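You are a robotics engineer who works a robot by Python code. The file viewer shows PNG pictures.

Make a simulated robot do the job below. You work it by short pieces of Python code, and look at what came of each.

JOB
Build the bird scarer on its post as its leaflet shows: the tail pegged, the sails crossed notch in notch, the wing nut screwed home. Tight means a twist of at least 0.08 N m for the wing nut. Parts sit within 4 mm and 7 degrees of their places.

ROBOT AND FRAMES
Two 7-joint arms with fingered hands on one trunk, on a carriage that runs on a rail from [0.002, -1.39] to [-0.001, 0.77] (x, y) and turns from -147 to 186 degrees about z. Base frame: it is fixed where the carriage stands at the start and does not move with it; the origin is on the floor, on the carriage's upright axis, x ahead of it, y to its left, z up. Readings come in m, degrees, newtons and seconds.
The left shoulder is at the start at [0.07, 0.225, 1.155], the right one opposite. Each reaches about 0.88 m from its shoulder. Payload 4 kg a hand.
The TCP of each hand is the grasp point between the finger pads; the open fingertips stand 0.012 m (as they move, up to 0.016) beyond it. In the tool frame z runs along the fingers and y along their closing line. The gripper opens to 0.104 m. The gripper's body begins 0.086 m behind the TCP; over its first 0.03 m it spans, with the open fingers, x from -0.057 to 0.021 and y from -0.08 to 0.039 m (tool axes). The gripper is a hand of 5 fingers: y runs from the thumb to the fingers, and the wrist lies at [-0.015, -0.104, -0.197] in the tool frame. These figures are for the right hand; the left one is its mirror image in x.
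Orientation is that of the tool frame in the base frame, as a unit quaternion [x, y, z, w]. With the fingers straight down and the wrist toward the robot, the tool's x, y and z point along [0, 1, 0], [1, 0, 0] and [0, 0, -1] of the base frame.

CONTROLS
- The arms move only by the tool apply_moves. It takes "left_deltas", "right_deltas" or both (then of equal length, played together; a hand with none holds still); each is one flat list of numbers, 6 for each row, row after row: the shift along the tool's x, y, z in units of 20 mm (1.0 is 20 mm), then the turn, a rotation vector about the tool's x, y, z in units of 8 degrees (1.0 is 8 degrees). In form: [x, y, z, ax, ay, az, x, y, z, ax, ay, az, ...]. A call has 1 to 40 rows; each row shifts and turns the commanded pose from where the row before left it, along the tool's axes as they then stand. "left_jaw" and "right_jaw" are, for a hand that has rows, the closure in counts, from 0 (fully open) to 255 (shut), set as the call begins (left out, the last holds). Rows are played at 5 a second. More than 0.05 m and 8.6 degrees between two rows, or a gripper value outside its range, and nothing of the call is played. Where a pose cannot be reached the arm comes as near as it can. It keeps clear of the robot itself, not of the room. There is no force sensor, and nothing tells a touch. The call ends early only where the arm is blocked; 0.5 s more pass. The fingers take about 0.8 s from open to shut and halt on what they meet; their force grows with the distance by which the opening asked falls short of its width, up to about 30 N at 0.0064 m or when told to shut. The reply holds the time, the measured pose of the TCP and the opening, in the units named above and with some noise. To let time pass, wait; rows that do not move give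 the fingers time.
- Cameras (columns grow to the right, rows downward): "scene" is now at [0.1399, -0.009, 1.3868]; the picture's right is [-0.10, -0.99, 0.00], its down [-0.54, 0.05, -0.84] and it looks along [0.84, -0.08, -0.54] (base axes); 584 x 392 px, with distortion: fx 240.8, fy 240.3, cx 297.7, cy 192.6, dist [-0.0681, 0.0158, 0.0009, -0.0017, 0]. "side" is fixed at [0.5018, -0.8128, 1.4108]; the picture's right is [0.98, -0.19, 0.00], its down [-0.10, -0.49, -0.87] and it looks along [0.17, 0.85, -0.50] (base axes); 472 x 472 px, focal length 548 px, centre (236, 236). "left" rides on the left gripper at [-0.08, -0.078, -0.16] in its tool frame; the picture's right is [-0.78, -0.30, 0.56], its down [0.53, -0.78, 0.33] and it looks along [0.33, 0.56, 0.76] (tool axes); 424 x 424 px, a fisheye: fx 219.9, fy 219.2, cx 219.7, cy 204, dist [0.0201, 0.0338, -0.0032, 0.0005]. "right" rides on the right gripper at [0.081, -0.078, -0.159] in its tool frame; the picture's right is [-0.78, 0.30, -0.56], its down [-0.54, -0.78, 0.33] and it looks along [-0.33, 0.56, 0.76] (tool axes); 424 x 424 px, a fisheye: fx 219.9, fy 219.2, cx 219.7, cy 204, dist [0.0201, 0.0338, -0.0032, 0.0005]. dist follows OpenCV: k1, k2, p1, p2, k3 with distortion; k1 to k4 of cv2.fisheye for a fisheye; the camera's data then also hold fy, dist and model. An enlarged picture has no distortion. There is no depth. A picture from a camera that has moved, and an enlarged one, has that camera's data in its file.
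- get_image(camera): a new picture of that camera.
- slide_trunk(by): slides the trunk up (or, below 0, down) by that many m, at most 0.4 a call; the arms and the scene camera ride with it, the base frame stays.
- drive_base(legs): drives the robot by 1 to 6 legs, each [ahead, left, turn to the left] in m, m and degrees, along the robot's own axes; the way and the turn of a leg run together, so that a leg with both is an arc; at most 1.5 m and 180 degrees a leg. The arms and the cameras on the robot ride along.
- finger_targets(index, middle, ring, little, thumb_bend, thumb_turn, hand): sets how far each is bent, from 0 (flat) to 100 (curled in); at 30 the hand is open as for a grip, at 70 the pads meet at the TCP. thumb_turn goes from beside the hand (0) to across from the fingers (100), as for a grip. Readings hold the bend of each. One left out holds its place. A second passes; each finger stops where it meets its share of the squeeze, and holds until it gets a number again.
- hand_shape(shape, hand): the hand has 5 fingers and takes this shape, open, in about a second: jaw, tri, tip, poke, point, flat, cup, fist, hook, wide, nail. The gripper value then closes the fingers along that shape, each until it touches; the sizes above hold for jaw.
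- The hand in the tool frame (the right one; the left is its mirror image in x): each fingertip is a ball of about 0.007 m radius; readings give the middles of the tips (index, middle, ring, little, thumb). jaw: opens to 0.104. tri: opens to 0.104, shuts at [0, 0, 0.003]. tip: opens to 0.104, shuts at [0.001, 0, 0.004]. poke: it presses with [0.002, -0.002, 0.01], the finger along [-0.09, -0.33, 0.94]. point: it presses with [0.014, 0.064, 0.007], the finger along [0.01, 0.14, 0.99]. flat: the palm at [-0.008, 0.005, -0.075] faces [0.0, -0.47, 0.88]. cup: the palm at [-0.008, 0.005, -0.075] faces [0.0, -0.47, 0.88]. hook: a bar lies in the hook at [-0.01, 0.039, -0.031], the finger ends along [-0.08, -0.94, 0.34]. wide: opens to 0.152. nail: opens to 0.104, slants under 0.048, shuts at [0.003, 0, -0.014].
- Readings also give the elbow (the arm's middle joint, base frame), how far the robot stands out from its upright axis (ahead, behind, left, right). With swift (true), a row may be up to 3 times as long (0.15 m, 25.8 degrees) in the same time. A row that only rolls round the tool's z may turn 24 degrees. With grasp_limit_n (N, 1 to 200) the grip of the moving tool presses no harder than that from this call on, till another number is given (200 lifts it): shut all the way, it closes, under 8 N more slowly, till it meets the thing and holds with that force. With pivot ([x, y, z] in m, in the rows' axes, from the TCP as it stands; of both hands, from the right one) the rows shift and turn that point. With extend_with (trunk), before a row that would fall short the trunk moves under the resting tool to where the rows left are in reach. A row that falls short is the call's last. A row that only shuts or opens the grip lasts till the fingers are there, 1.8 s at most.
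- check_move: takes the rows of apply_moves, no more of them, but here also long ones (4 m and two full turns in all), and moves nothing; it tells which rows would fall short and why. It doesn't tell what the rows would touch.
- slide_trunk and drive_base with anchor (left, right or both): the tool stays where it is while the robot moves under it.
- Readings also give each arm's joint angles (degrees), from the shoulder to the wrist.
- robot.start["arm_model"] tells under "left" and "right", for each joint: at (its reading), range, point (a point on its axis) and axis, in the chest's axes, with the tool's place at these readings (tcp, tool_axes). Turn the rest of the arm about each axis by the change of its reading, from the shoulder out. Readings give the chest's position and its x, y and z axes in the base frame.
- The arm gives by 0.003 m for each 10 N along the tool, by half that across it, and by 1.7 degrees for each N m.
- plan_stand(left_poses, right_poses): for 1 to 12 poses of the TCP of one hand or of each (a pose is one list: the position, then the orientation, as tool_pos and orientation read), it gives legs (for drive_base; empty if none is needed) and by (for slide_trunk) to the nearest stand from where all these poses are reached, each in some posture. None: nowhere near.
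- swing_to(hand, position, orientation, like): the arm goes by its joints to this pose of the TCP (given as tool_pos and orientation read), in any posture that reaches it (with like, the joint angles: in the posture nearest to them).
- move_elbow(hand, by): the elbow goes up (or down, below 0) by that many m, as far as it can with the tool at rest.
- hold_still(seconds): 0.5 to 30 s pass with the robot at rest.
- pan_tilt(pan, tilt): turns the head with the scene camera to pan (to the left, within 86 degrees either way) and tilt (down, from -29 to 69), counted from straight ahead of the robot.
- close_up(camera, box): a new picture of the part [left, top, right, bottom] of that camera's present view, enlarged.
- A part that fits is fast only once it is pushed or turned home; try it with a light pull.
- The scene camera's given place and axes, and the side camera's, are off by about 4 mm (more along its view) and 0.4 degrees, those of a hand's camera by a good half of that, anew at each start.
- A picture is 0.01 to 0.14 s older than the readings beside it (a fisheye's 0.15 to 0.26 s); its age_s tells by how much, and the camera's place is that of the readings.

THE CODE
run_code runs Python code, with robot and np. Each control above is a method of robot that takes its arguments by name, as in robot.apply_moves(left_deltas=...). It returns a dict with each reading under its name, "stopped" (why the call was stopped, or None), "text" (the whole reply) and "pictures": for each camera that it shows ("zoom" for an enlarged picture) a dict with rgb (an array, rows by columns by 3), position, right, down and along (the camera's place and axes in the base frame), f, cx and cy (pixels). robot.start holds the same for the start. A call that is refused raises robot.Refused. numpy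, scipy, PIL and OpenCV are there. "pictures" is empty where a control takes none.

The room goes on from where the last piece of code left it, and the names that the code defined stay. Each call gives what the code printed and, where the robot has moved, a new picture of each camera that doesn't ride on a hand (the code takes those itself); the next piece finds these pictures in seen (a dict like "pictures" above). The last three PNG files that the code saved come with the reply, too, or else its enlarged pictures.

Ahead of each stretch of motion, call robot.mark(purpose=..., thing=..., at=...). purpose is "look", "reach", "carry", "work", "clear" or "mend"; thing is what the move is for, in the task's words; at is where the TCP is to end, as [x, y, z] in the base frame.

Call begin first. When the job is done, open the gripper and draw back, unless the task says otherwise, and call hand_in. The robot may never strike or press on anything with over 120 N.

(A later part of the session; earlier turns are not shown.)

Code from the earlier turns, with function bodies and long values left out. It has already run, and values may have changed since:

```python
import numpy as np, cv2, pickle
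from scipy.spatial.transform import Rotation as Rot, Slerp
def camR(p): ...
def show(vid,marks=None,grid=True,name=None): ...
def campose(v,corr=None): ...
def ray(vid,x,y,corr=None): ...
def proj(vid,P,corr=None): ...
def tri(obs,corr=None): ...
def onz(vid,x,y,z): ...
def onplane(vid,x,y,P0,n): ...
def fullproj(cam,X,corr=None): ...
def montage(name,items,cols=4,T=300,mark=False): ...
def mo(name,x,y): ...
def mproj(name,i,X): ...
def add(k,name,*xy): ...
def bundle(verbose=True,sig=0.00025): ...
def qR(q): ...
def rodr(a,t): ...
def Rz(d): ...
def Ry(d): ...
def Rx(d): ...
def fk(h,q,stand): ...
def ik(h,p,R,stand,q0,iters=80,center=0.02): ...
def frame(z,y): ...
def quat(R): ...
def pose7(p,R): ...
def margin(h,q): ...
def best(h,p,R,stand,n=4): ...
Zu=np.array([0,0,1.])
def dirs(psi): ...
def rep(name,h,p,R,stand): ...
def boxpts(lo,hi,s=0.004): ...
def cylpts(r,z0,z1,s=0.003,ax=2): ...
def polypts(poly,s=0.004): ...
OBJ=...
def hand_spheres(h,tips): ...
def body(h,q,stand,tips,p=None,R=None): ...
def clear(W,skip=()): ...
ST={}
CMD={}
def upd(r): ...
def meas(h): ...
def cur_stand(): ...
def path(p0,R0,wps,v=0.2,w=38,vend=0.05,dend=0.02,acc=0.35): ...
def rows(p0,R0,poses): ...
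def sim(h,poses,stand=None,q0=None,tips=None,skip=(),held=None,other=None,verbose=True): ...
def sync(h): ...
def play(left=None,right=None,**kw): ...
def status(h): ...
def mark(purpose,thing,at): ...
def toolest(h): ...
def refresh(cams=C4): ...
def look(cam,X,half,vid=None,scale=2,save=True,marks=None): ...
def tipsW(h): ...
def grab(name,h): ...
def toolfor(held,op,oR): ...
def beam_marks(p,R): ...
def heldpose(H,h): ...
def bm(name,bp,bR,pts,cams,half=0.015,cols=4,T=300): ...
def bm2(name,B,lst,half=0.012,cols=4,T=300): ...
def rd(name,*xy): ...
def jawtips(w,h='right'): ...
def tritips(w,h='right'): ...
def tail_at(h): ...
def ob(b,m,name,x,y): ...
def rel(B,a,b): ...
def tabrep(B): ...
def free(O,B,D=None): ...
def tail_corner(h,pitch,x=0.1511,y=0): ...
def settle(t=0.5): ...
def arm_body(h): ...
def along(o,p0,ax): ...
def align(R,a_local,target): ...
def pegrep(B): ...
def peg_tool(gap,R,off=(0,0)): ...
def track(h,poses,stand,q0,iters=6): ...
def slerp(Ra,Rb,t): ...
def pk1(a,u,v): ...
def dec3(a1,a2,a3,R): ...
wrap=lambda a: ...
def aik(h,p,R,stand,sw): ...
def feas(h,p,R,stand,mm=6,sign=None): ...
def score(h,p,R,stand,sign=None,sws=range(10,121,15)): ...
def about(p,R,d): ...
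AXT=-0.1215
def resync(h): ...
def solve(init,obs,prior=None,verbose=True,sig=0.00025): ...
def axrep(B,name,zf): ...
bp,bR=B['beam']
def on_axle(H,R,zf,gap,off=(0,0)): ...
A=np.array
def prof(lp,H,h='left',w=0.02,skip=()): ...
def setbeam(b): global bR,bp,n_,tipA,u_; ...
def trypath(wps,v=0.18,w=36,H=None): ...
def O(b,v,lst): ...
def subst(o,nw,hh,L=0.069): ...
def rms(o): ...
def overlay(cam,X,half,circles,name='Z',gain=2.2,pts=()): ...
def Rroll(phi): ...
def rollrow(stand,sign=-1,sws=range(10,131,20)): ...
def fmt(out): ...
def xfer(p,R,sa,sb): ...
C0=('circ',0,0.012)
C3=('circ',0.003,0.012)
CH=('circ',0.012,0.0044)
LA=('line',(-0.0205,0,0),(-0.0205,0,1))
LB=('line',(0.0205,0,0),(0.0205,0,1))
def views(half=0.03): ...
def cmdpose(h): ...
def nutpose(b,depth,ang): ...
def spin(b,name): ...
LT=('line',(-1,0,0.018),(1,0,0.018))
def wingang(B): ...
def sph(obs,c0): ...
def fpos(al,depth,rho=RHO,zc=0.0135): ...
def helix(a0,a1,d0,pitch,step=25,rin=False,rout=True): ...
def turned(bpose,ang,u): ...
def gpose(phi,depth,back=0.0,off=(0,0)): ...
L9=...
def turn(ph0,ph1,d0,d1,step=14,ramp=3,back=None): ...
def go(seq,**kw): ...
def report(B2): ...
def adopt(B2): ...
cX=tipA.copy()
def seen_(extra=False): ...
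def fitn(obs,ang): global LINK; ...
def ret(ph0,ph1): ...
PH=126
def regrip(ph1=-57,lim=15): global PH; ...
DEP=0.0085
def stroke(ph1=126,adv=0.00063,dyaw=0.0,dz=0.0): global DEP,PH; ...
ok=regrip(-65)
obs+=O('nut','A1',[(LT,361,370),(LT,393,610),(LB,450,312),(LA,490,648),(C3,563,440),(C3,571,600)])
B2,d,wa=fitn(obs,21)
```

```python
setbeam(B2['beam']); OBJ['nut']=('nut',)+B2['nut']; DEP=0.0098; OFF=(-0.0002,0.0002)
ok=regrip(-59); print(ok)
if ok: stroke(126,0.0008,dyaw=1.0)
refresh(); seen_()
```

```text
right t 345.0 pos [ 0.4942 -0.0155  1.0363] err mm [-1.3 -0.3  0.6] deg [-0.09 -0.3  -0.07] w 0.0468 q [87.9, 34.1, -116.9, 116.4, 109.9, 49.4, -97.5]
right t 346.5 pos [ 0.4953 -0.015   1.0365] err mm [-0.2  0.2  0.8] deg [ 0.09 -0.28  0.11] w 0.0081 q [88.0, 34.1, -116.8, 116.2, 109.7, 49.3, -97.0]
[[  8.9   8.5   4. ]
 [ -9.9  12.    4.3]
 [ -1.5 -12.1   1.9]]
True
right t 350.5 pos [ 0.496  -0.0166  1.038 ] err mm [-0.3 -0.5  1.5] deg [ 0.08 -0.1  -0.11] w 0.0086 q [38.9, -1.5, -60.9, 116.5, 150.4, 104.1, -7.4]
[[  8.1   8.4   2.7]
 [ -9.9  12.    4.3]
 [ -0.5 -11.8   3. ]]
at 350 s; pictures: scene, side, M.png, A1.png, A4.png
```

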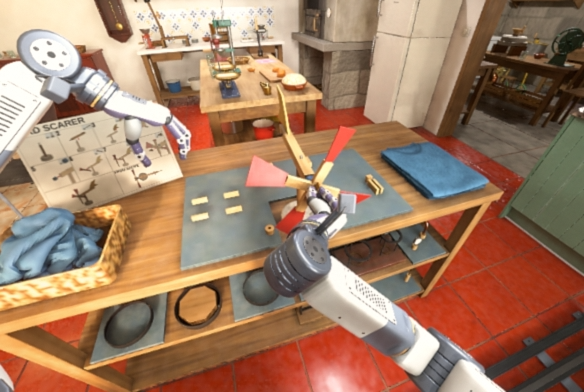

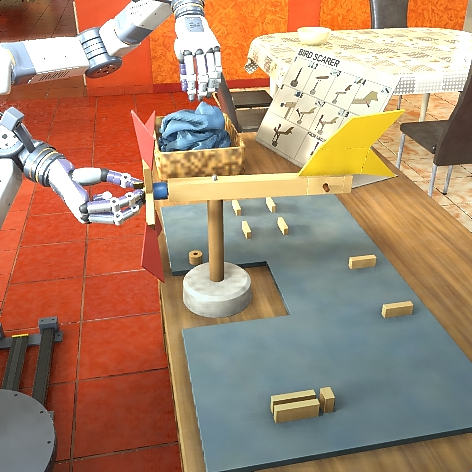

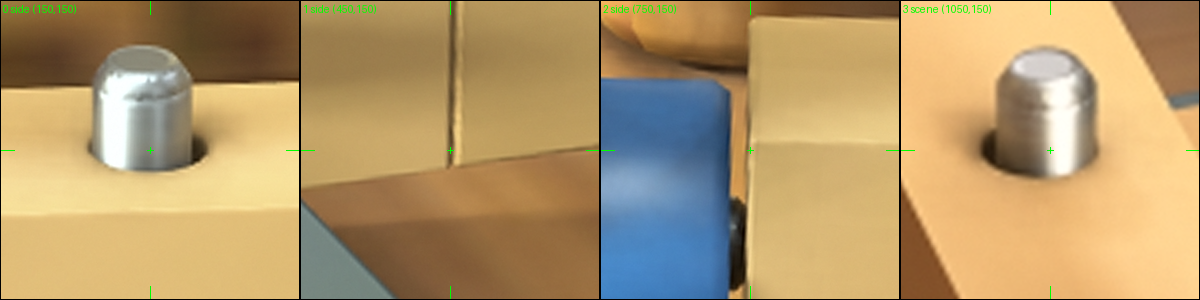

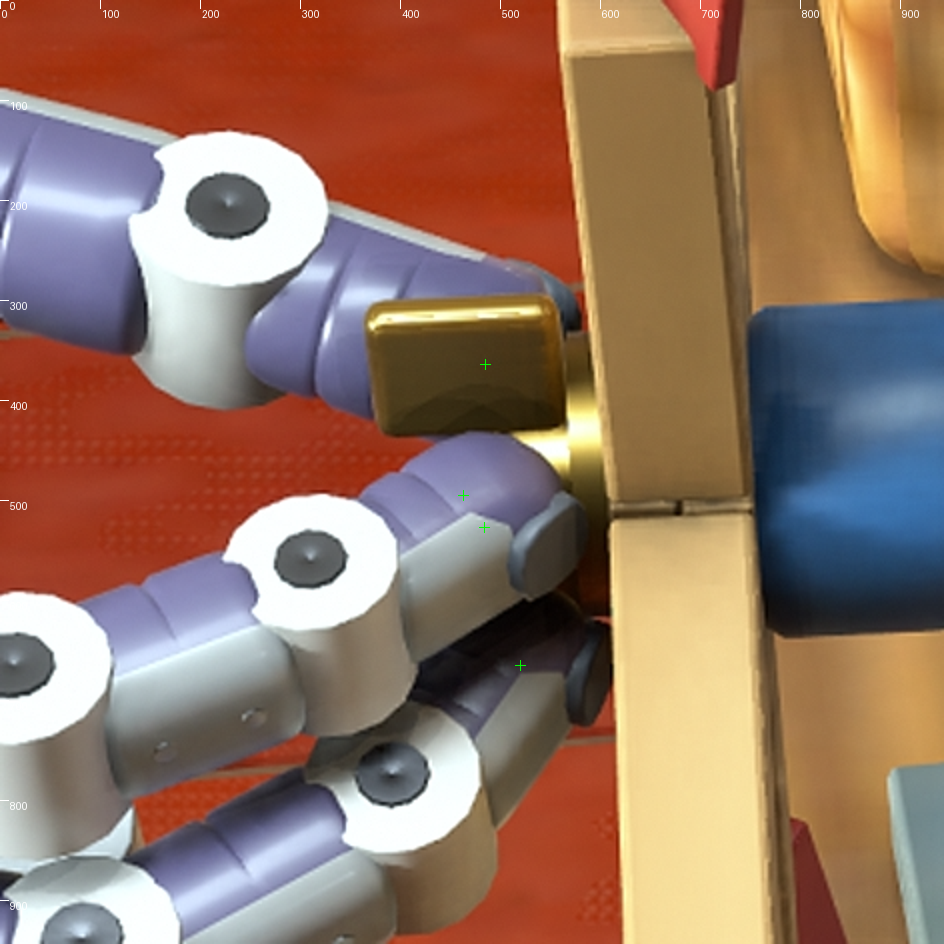

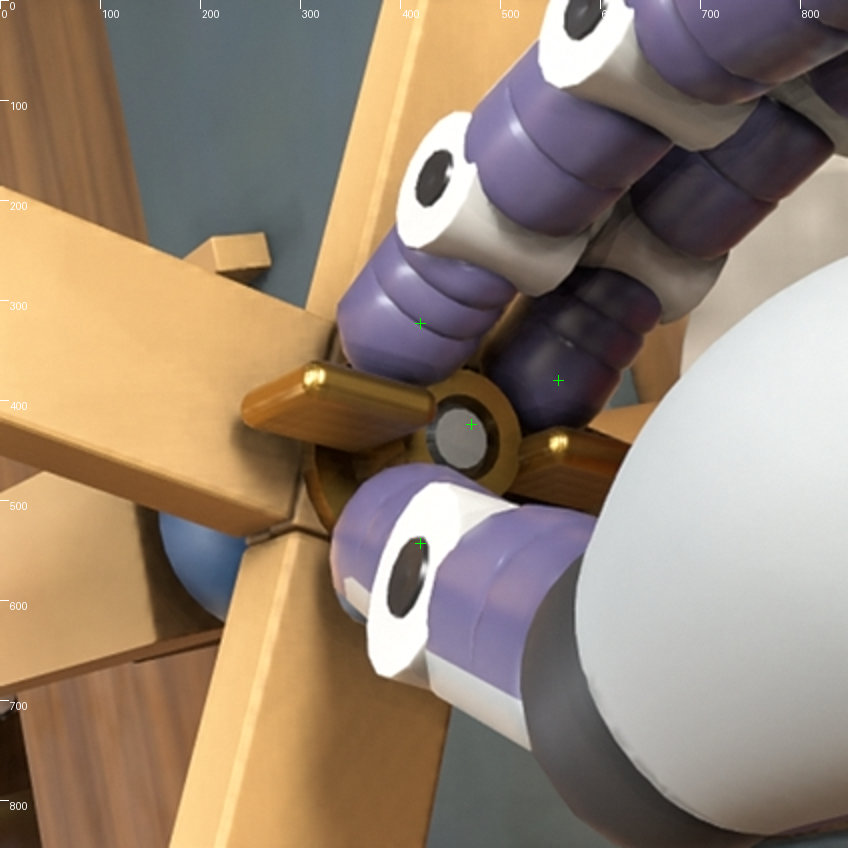

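```python
mark('clear','wing nut',CMD['right'][0])
play(right=[CMD['right']],right_jaw=140)
refresh(); seen_()
```

```text
right t 352.0 pos [ 0.4975 -0.0154  1.037 ] err mm [1.2 0.7 0.5] deg [ 0.06 -0.12  0.23] w 0.0471 q [38.9, -1.3, -60.8, 116.5, 150.4, 103.8, -7.4]
at 352 s; pictures: scene, side, M.png, A1.png, A4.png
```

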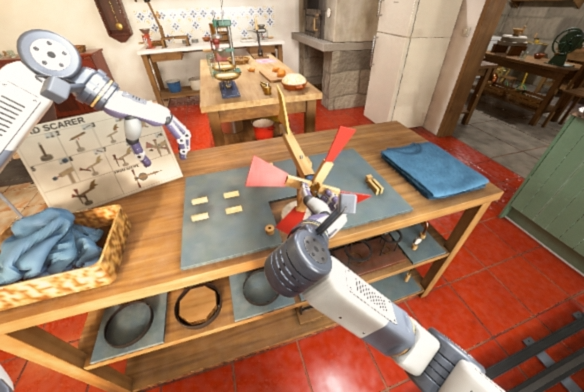

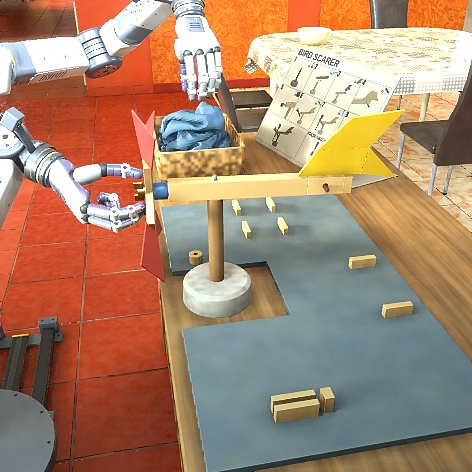

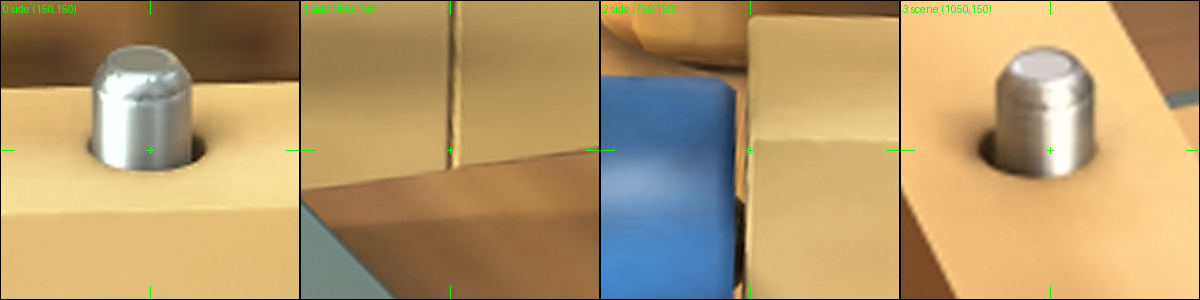

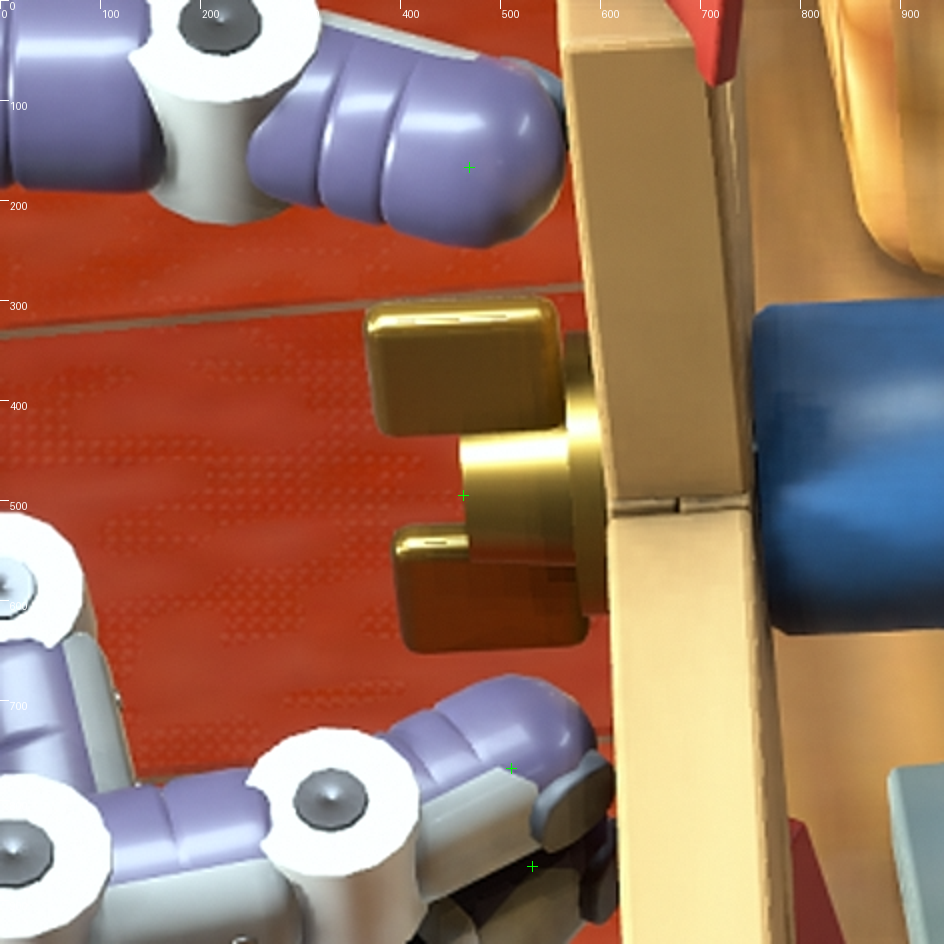

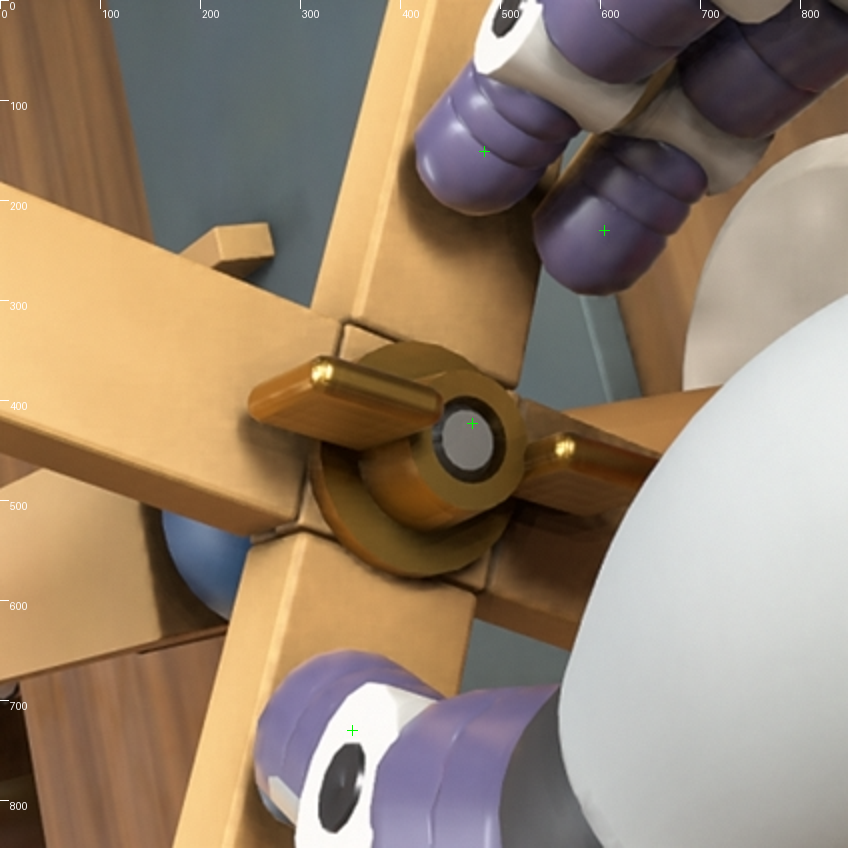

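```python
obs=rd('M',(146,150),(454,169),(750,141),(1038,152))
obs+=O('nut','A4',[(C3,425,576),(C3,324,460),(C3,420,341),(C0,309,458),(CH,506,441),(CH,471,395),(CH,469,483)])
obs+=O('nut','A1',[(LT,368,360),(LT,397,610),(LB,460,297),(LA,490,650),(C3,569,430),(C3,579,600)])
B2,d,wa=fitn(obs,19)
assert abs(d-0.0101)<0.0005 and abs(wa-19)<4
setbeam(B2['beam']); OBJ['nut']=('nut',)+B2['nut']; DEP=d+0.0003; OFF=(-0.0002,0.0)
ok=regrip(-59); print(ok)
if ok: stroke(126,0.0007,dyaw=0.7)
refresh(); seen_()
```

```text
res mm [0.35 0.14 0.18 0.07 0.15 0.14 0.02 0.09 0.27 0.12 0.1  0.12 0.23 0.16 0.16 0.06 0.27]
 cams {'right': [-0.1, 0.4, -0.1], 'scene': [-0.0, -0.2, 0.0], 'side': [0.0, 0.0, -0.0]}
  beam [ 0.6196 -0.0223  1.0346] ypr [-3.59  0.86  1.15] d [-0.1  0.7 -0. ] [ 0.4  0.3 -0.6] sd [0.2  0.39 0.24] [0.68 0.1  0.19]
  nut [ 0.5085 -0.0153  1.0363] ypr [-91.02 -71.4   87.29] d [ 0.  -0.   0.5] [-0.   0.  -1.6] sd [30.   30.    0.21] [20. 20.  1.]
depth 10.144583893025416 wing 17.429659059229195
right t 355.5 pos [ 0.4962 -0.0162  1.0356] err mm [ 0.1 -0.8 -0.4] deg [-0.16 -0.02 -0.04] w 0.047 q [88.1, 34.0, -117.1, 116.0, 109.8, 49.0, -96.6]
right t 356.2 pos [ 0.4961 -0.0161  1.0358] err mm [ 0.  -0.7 -0.2] deg [-0.    0.13 -0.  ] w 0.0166 q [88.1, 34.0, -117.1, 116.0, 109.8, 49.0, -96.6]
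[[  9.6  13.7   4.1]
 [ -9.4  11.9   3.7]
 [  0.1 -15.3   3.6]]
True
right t 360.3 pos [ 0.4945 -0.0152  1.0453] err mm [-2.3  0.4  8.4] deg [-0.29 -1.27 -0.31] w 0.0042 q [39.8, -1.7, -61.0, 116.7, 150.2, 104.7, -7.4]
[[  8.    8.    3.8]
 [ -9.2  -2.8  -2. ]
 [ -1.1 -13.4   2.3]]
at 361 s; pictures: scene, side, M.png, A1.png, A4.png
```

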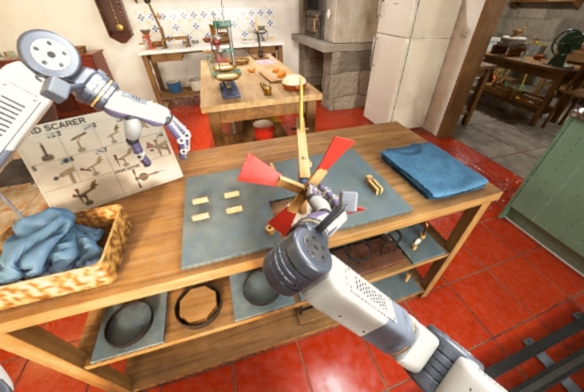

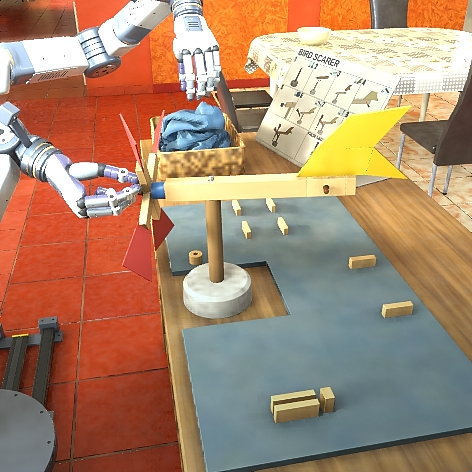

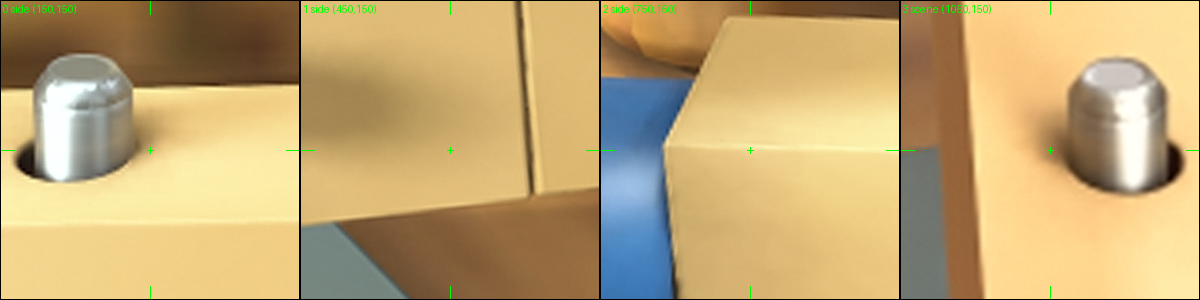

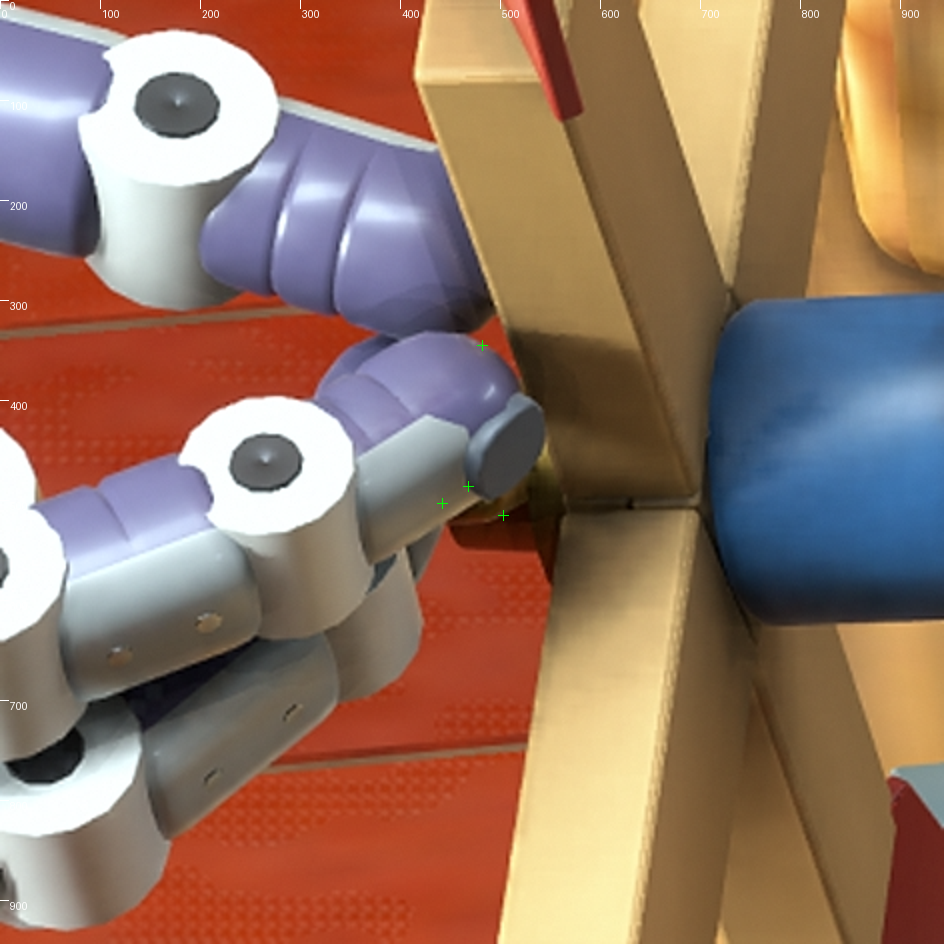

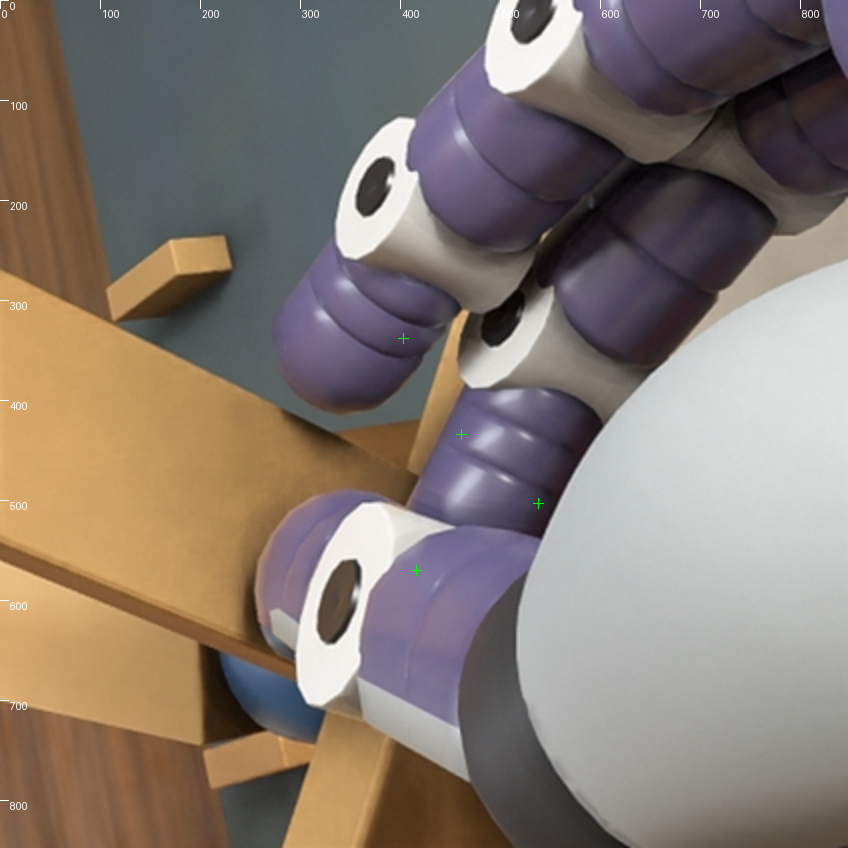

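```python
refresh()
print(robot.check_move(right_deltas=[0]*6)['text']); p,R,a,b=cmdpose('right'); print((p-CMD['right'][0])*1000, np.degrees(Rot.from_matrix(R@CMD['right'][1].T).as_rotvec()))
print({k:v for k,v in ST.items() if k.startswith('right') or 'chest' in k})
look('side',A([0.6,-0.03,0.93]),0.17,'A1'); look('scene',cX,0.06,'A2'); look('left',cX,0.06,'A3')
```

```text
every row is in reach
right fingertips at the last pose, as now bent (base frame): [[0.5, -0.029, 1.037], [0.495, -0.01, 1.029], [0.441, 0.008, 1.021], [0.435, 0.015, 1.013], [0.5, -0.007, 1.043]]
[ 1.1984 -1.2973 -0.9672] [-0.037   0.0446 -0.0638]
{'right_tool_pos': [0.4945, -0.0152, 1.0453], 'right_orientation': [0.664, -0.235, 0.681, -0.199], 'right_gripper_width': 0.0042, 'right_shape': 'tri', 'right_bend': [69.0, 74.0, 98.0, 99.0, 66.0, 100.0], 'right_fingertips': [[0.008, 0.008, 0.0038], [-0.0092, -0.0028, -0.002], [-0.025, -0.0064, -0.059], [-0.0364, -0.0075, -0.0664], [-0.0011, -0.0134, 0.0023]], 'right_joint angles': [39.8, -1.7, -61.0, 116.7, 150.2, 104.7, -7.4], 'right_elbow': [0.1525, -0.1212, 0.8998], 'chest position': [-0.0045, 0.1999, 1.1536], 'chest axes': [[0.8667, -0.4988, 0.0022], [0.4988, 0.8667, 0.001], [-0.0024, 0.0002, 1.0]], "right joints allow a turn about the tool's z of": [30.0, -270.0]}
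at 361 s; pictures: scene, side, A1.png, A2.png, A3.png
```

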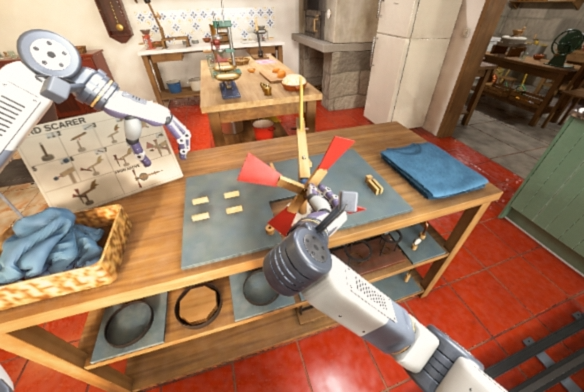

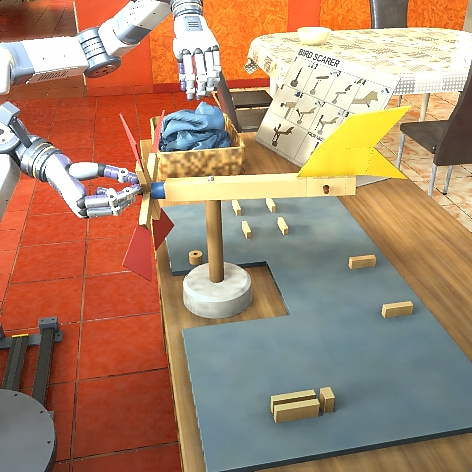

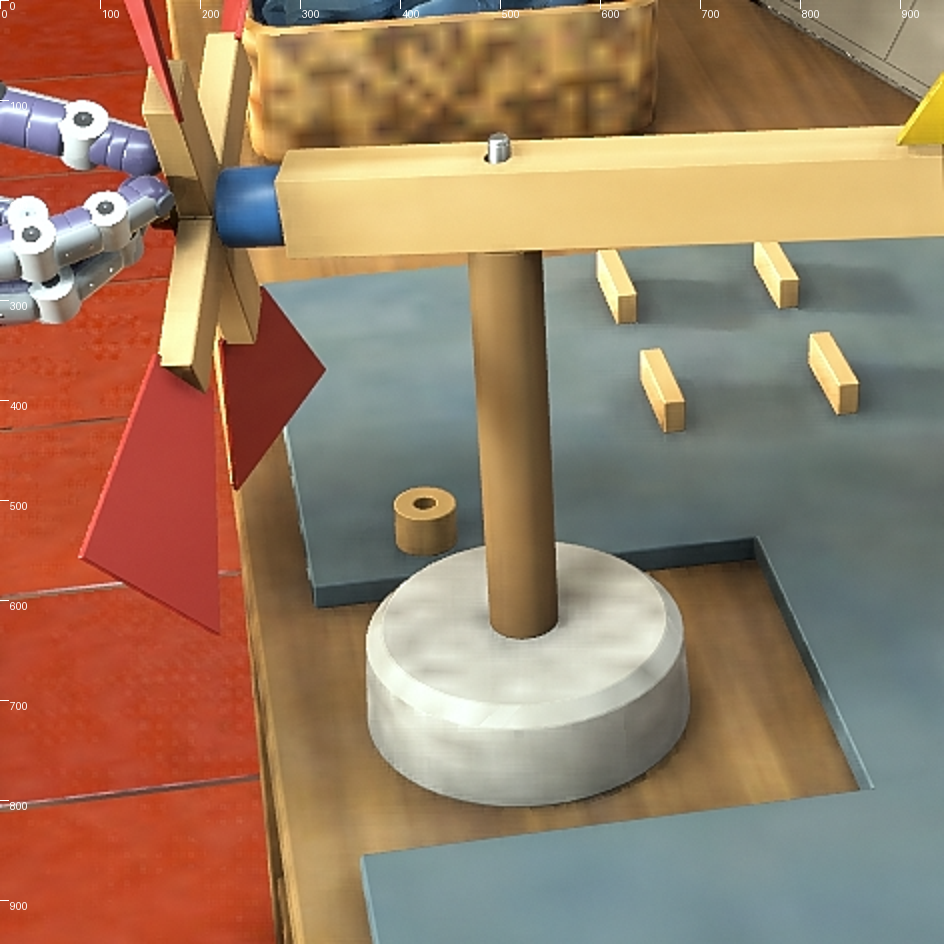

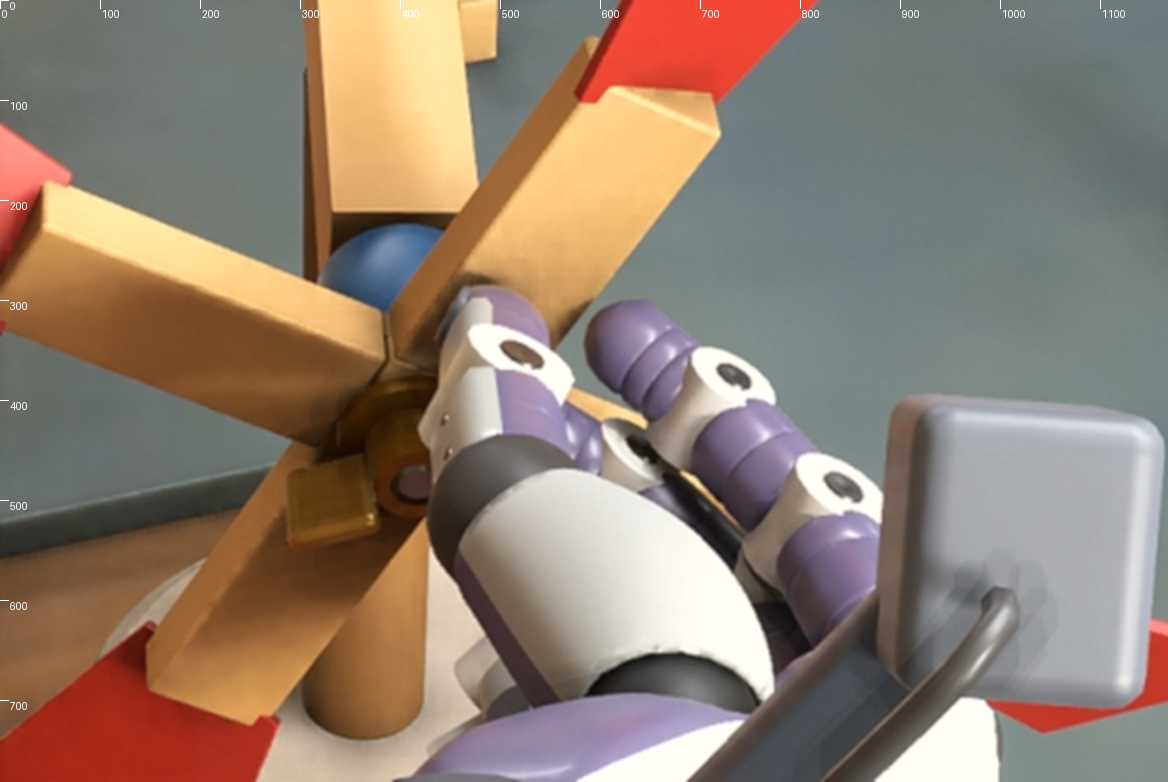

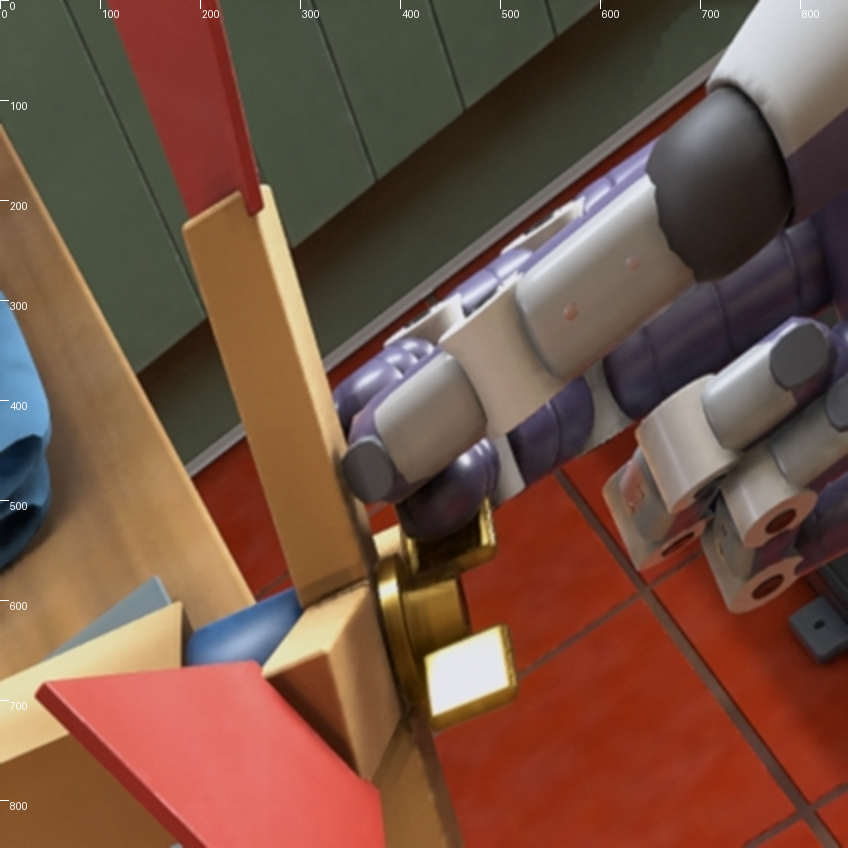

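```python
obs=rd('M',(75,158),(532,196),(666,147),(1126,165))
obs+=O('beam','A2',[((AXT,0,0),412,485),((-0.075,0.0117,0.015),331,210),((-0.075,-0.0117,0.015),478,212)][:2])
obs+=O('nut','A2',[(LA,289,510),(LT,335,541),(C3,400,388),(CH,394,485)])
obs+=O('nut','A3',[(LT,513,660),(LT,494,535),(LA,475,715),(C0,378,600),(C3,397,590)])
b0=(bp+A([-0.005,-0.004,0]),rodr(Zu,np.radians(-11))@bR)
LINK=(0.0103,70); B2=solveL({'beam':b0,'nut':nutpose(b0,0.0103,70)},obs,prior={'beam':(0.01,[5,5,10])})
print(rel(B2,'nut','beam')[0][0]-AXT,wingang(B2))
pm,Rm=meas('right'); T=pm+np.array(ST['right_fingertips'])@Rm.T
print('tips in nut frame',((T-B2['nut'][0])@B2['nut'][1]*1000).round(1))
print('tips in beam frame',((T-B2['nut'][0])@B2['beam'][1]*1000).round(1))
```

```text
res mm [0.2  0.16 0.11 0.31 0.48 0.49 0.14 0.13 0.63 0.95 0.32 0.47 0.03 0.59 0.22]
 cams {'left': [-0.1, -0.0, -0.6], 'scene': [-0.0, -0.0, -0.1], 'side': [0.0, 0.0, 0.0]}
  beam [ 0.6146 -0.0257  1.0364] ypr [-15.84  -4.25   3.96] d [-0.2  0.6  1.8] [ 2.7 -5.2 -1.7] sd [0.19 0.47 0.27] [0.84 0.11 0.17]
  nut [0.5088 0.0043 1.0282] ypr [-107.47  -20.85   94.55] d [-0.  -0.  -0.9] [ 0.   0.  -4.9] sd [30.   30.    0.33] [20.   20.    1.76]
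0.011205026934002424 65.12891384053395
tips in nut frame [[37.4  6.1  0.9]
 [18.9  5.8 11.2]
 [17.1 -0.8 70. ]
 [ 8.8 -6.2 79.5]
 [19.  19.1  7. ]]
tips in beam frame [[ -0.9 -31.3  21.3]
 [-11.2 -14.8  13.2]
 [-70.  -15.8   6.5]
 [-79.5 -10.6  -1.9]
 [ -7.   -9.2  25.4]]
at 361 s; pictures: none, as the robot has not moved
```

```python
p,R,a,b=cmdpose('right'); CMD['right']=(p,R)
ups=[1,2.8,5,7.5,10,12,14,16,17.5,19]; bks=[0,0,0,0,0,0.3,0.8,1.6,2.8,4]
seq=[(p+A([-b/1000,0,u/1000]),R) for u,b in zip(ups,bks)]
mark('mend','wing nut',seq[-1][0])
go(seq)
print(np.array(ST['right_fingertips'])[[0,1,4]]*1000)
refresh(); bm2('M',{'beam':(bp,bR)},L9,half=0.012); look('scene',cX,0.06,'A2'); look('left',cX,0.06,'A3')
```

```text
right t 363.5 pos [ 0.4922 -0.0146  1.0592] err mm [-1.8  2.3  4.3] deg [-0.09 -0.85 -0.09] w 0.0067 q [41.9, -1.9, -60.6, 118.0, 152.2, 107.2, -8.3]
[[  8.1   9.4   3.9]
 [ -9.3  15.8   6.1]
 [ -0.1 -11.2   2.3]]
at 364 s; pictures: scene, side, M.png, A2.png, A3.png
```

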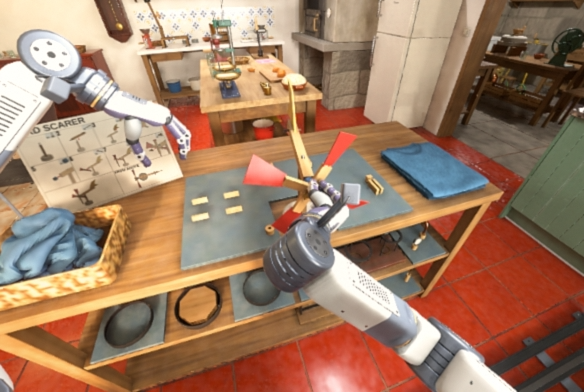

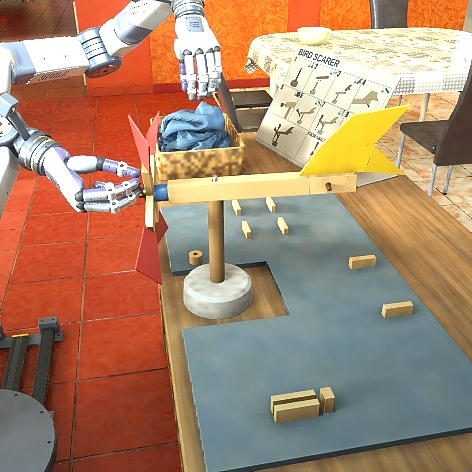

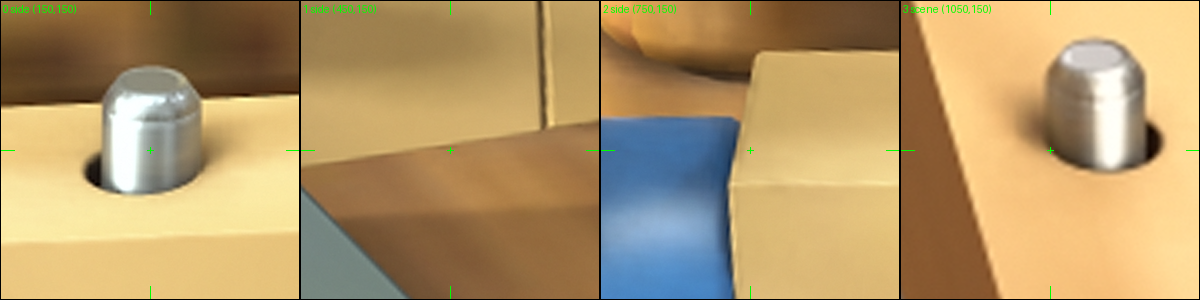

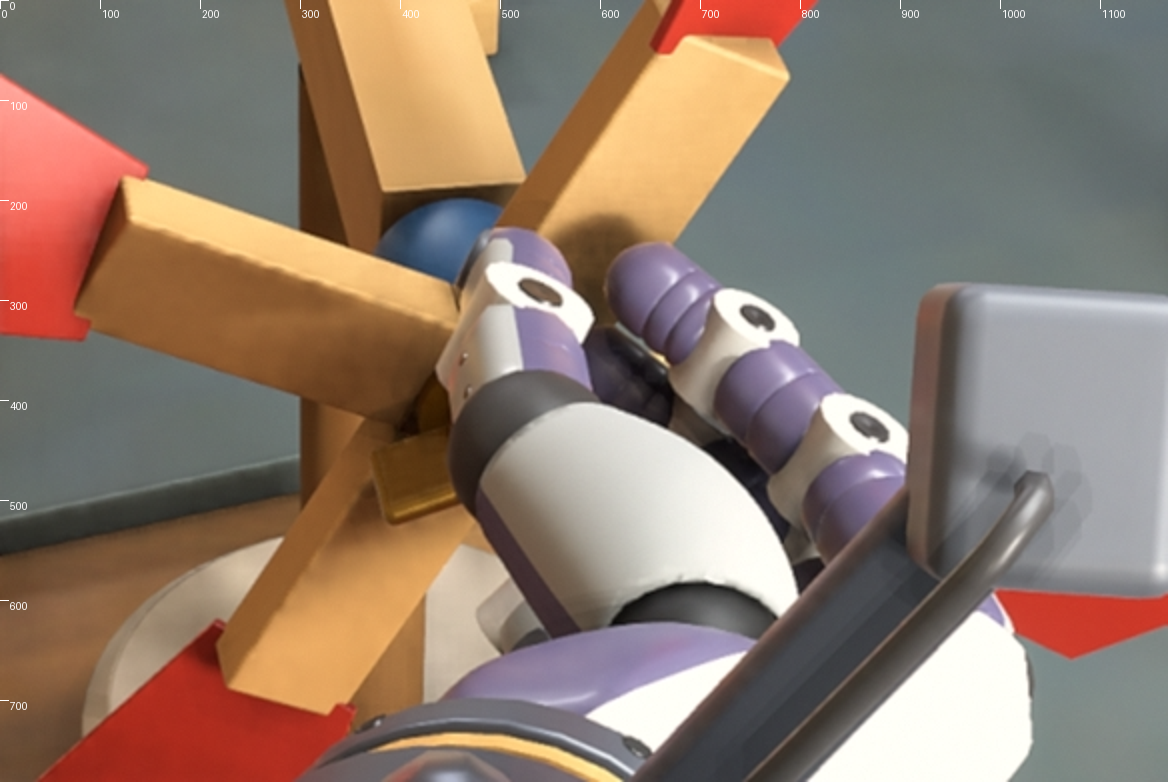

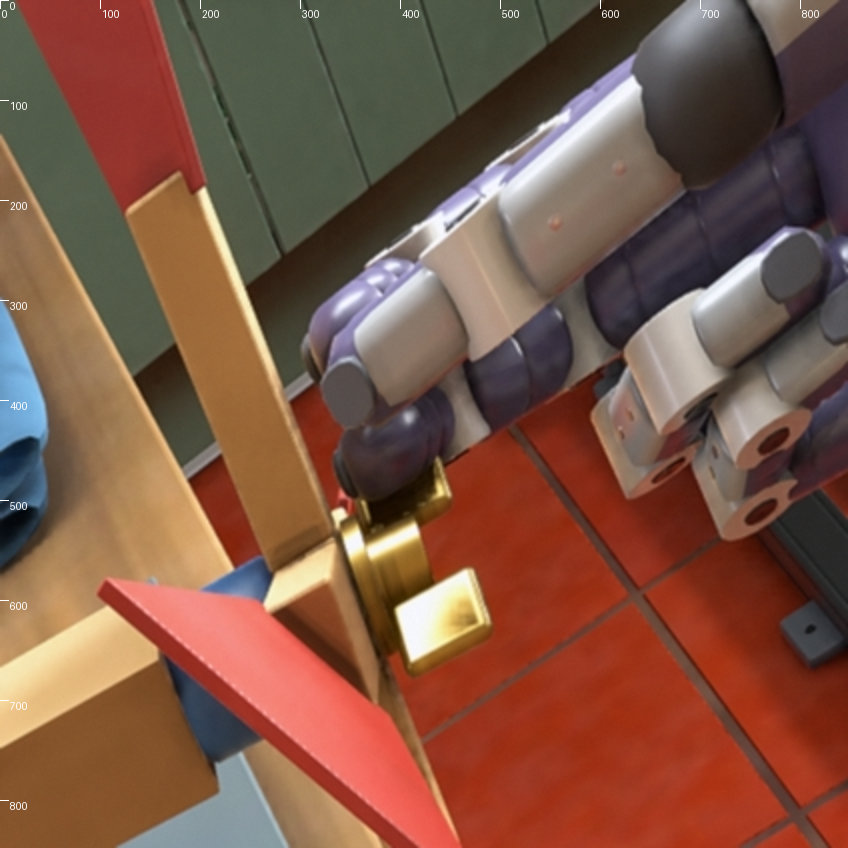

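```python
p,R=CMD['right']
ups=[1.5,3.5,6,8.5,11,13,14.5,15.5,16,16,16]; bks=[0,0,0.3,0.8,2,4,8,14,21,27,30]
seq=[(p+A([-b/1000,0,u/1000]),R) for u,b in zip(ups,bks)]
mark('mend','wing nut',seq[-1][0])
go(seq)
print(np.array(ST['right_fingertips'])[[0,1,4]]*1000)
refresh(); bm2('M',{'beam':(bp,bR)},L9,half=0.012); look('side',cX,0.05,'A1'); look('right',cX,0.05,'A4')
```

```text
right t 366.5 pos [ 0.4621 -0.0174  1.0733] err mm [-1.9 -0.5  2.4] deg [-0.14 -0.21  0.03] w 0.0064 q [43.0, -1.1, -61.4, 124.1, 152.5, 113.5, -10.1]
[[  8.1   9.4   3.9]
 [ -9.5  10.1   3.9]
 [ -0.1 -11.2   2.3]]
at 367 s; pictures: scene, side, M.png, A1.png, A4.png
```

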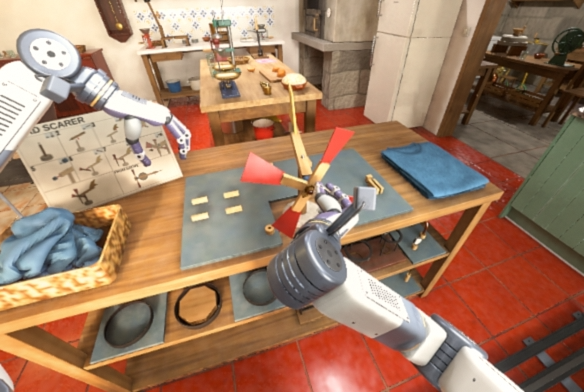

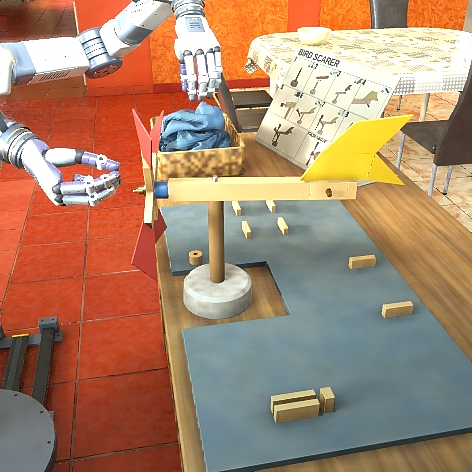

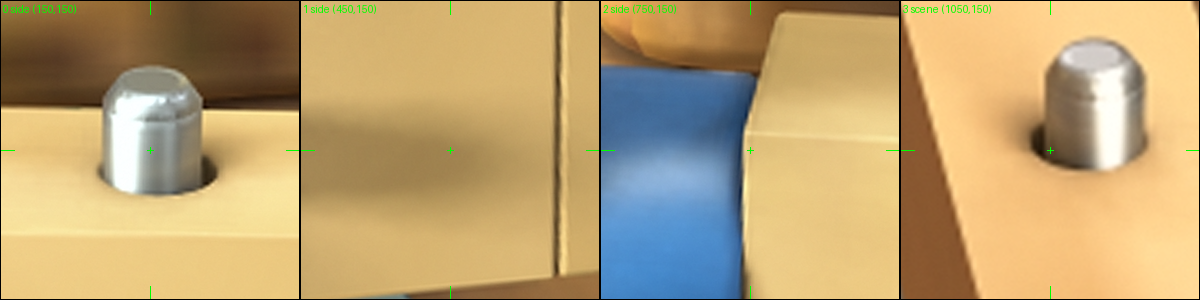

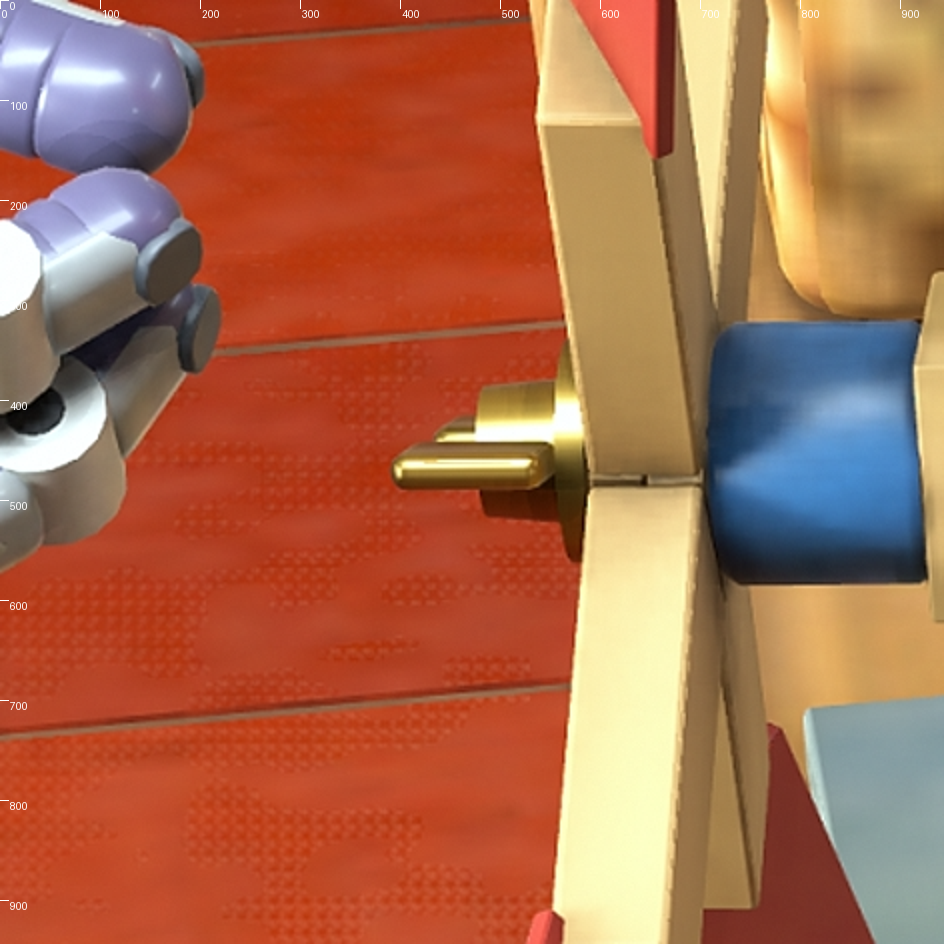

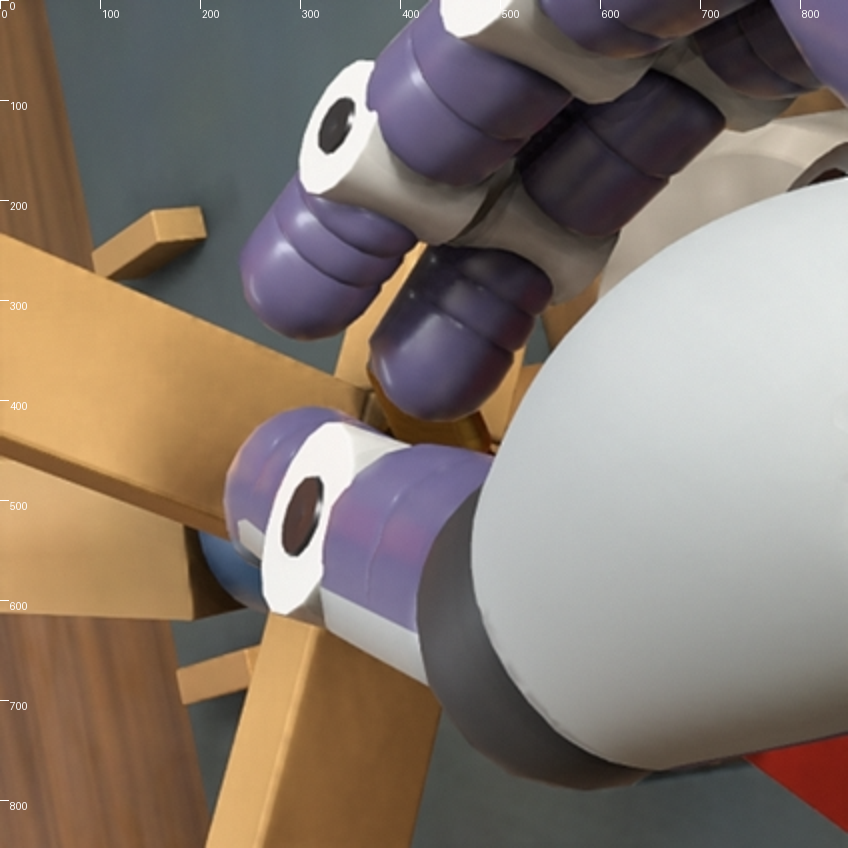

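```python
cN=A([0.515,-0.008,1.038])
look('scene',cN,0.04,'A2'); look('left',cN,0.04,'A3'); look('side',cN+A([0.012,0,0]),0.035,'A5')
```

```text
at 367 s; pictures: A2.png, A3.png, A5.png
```

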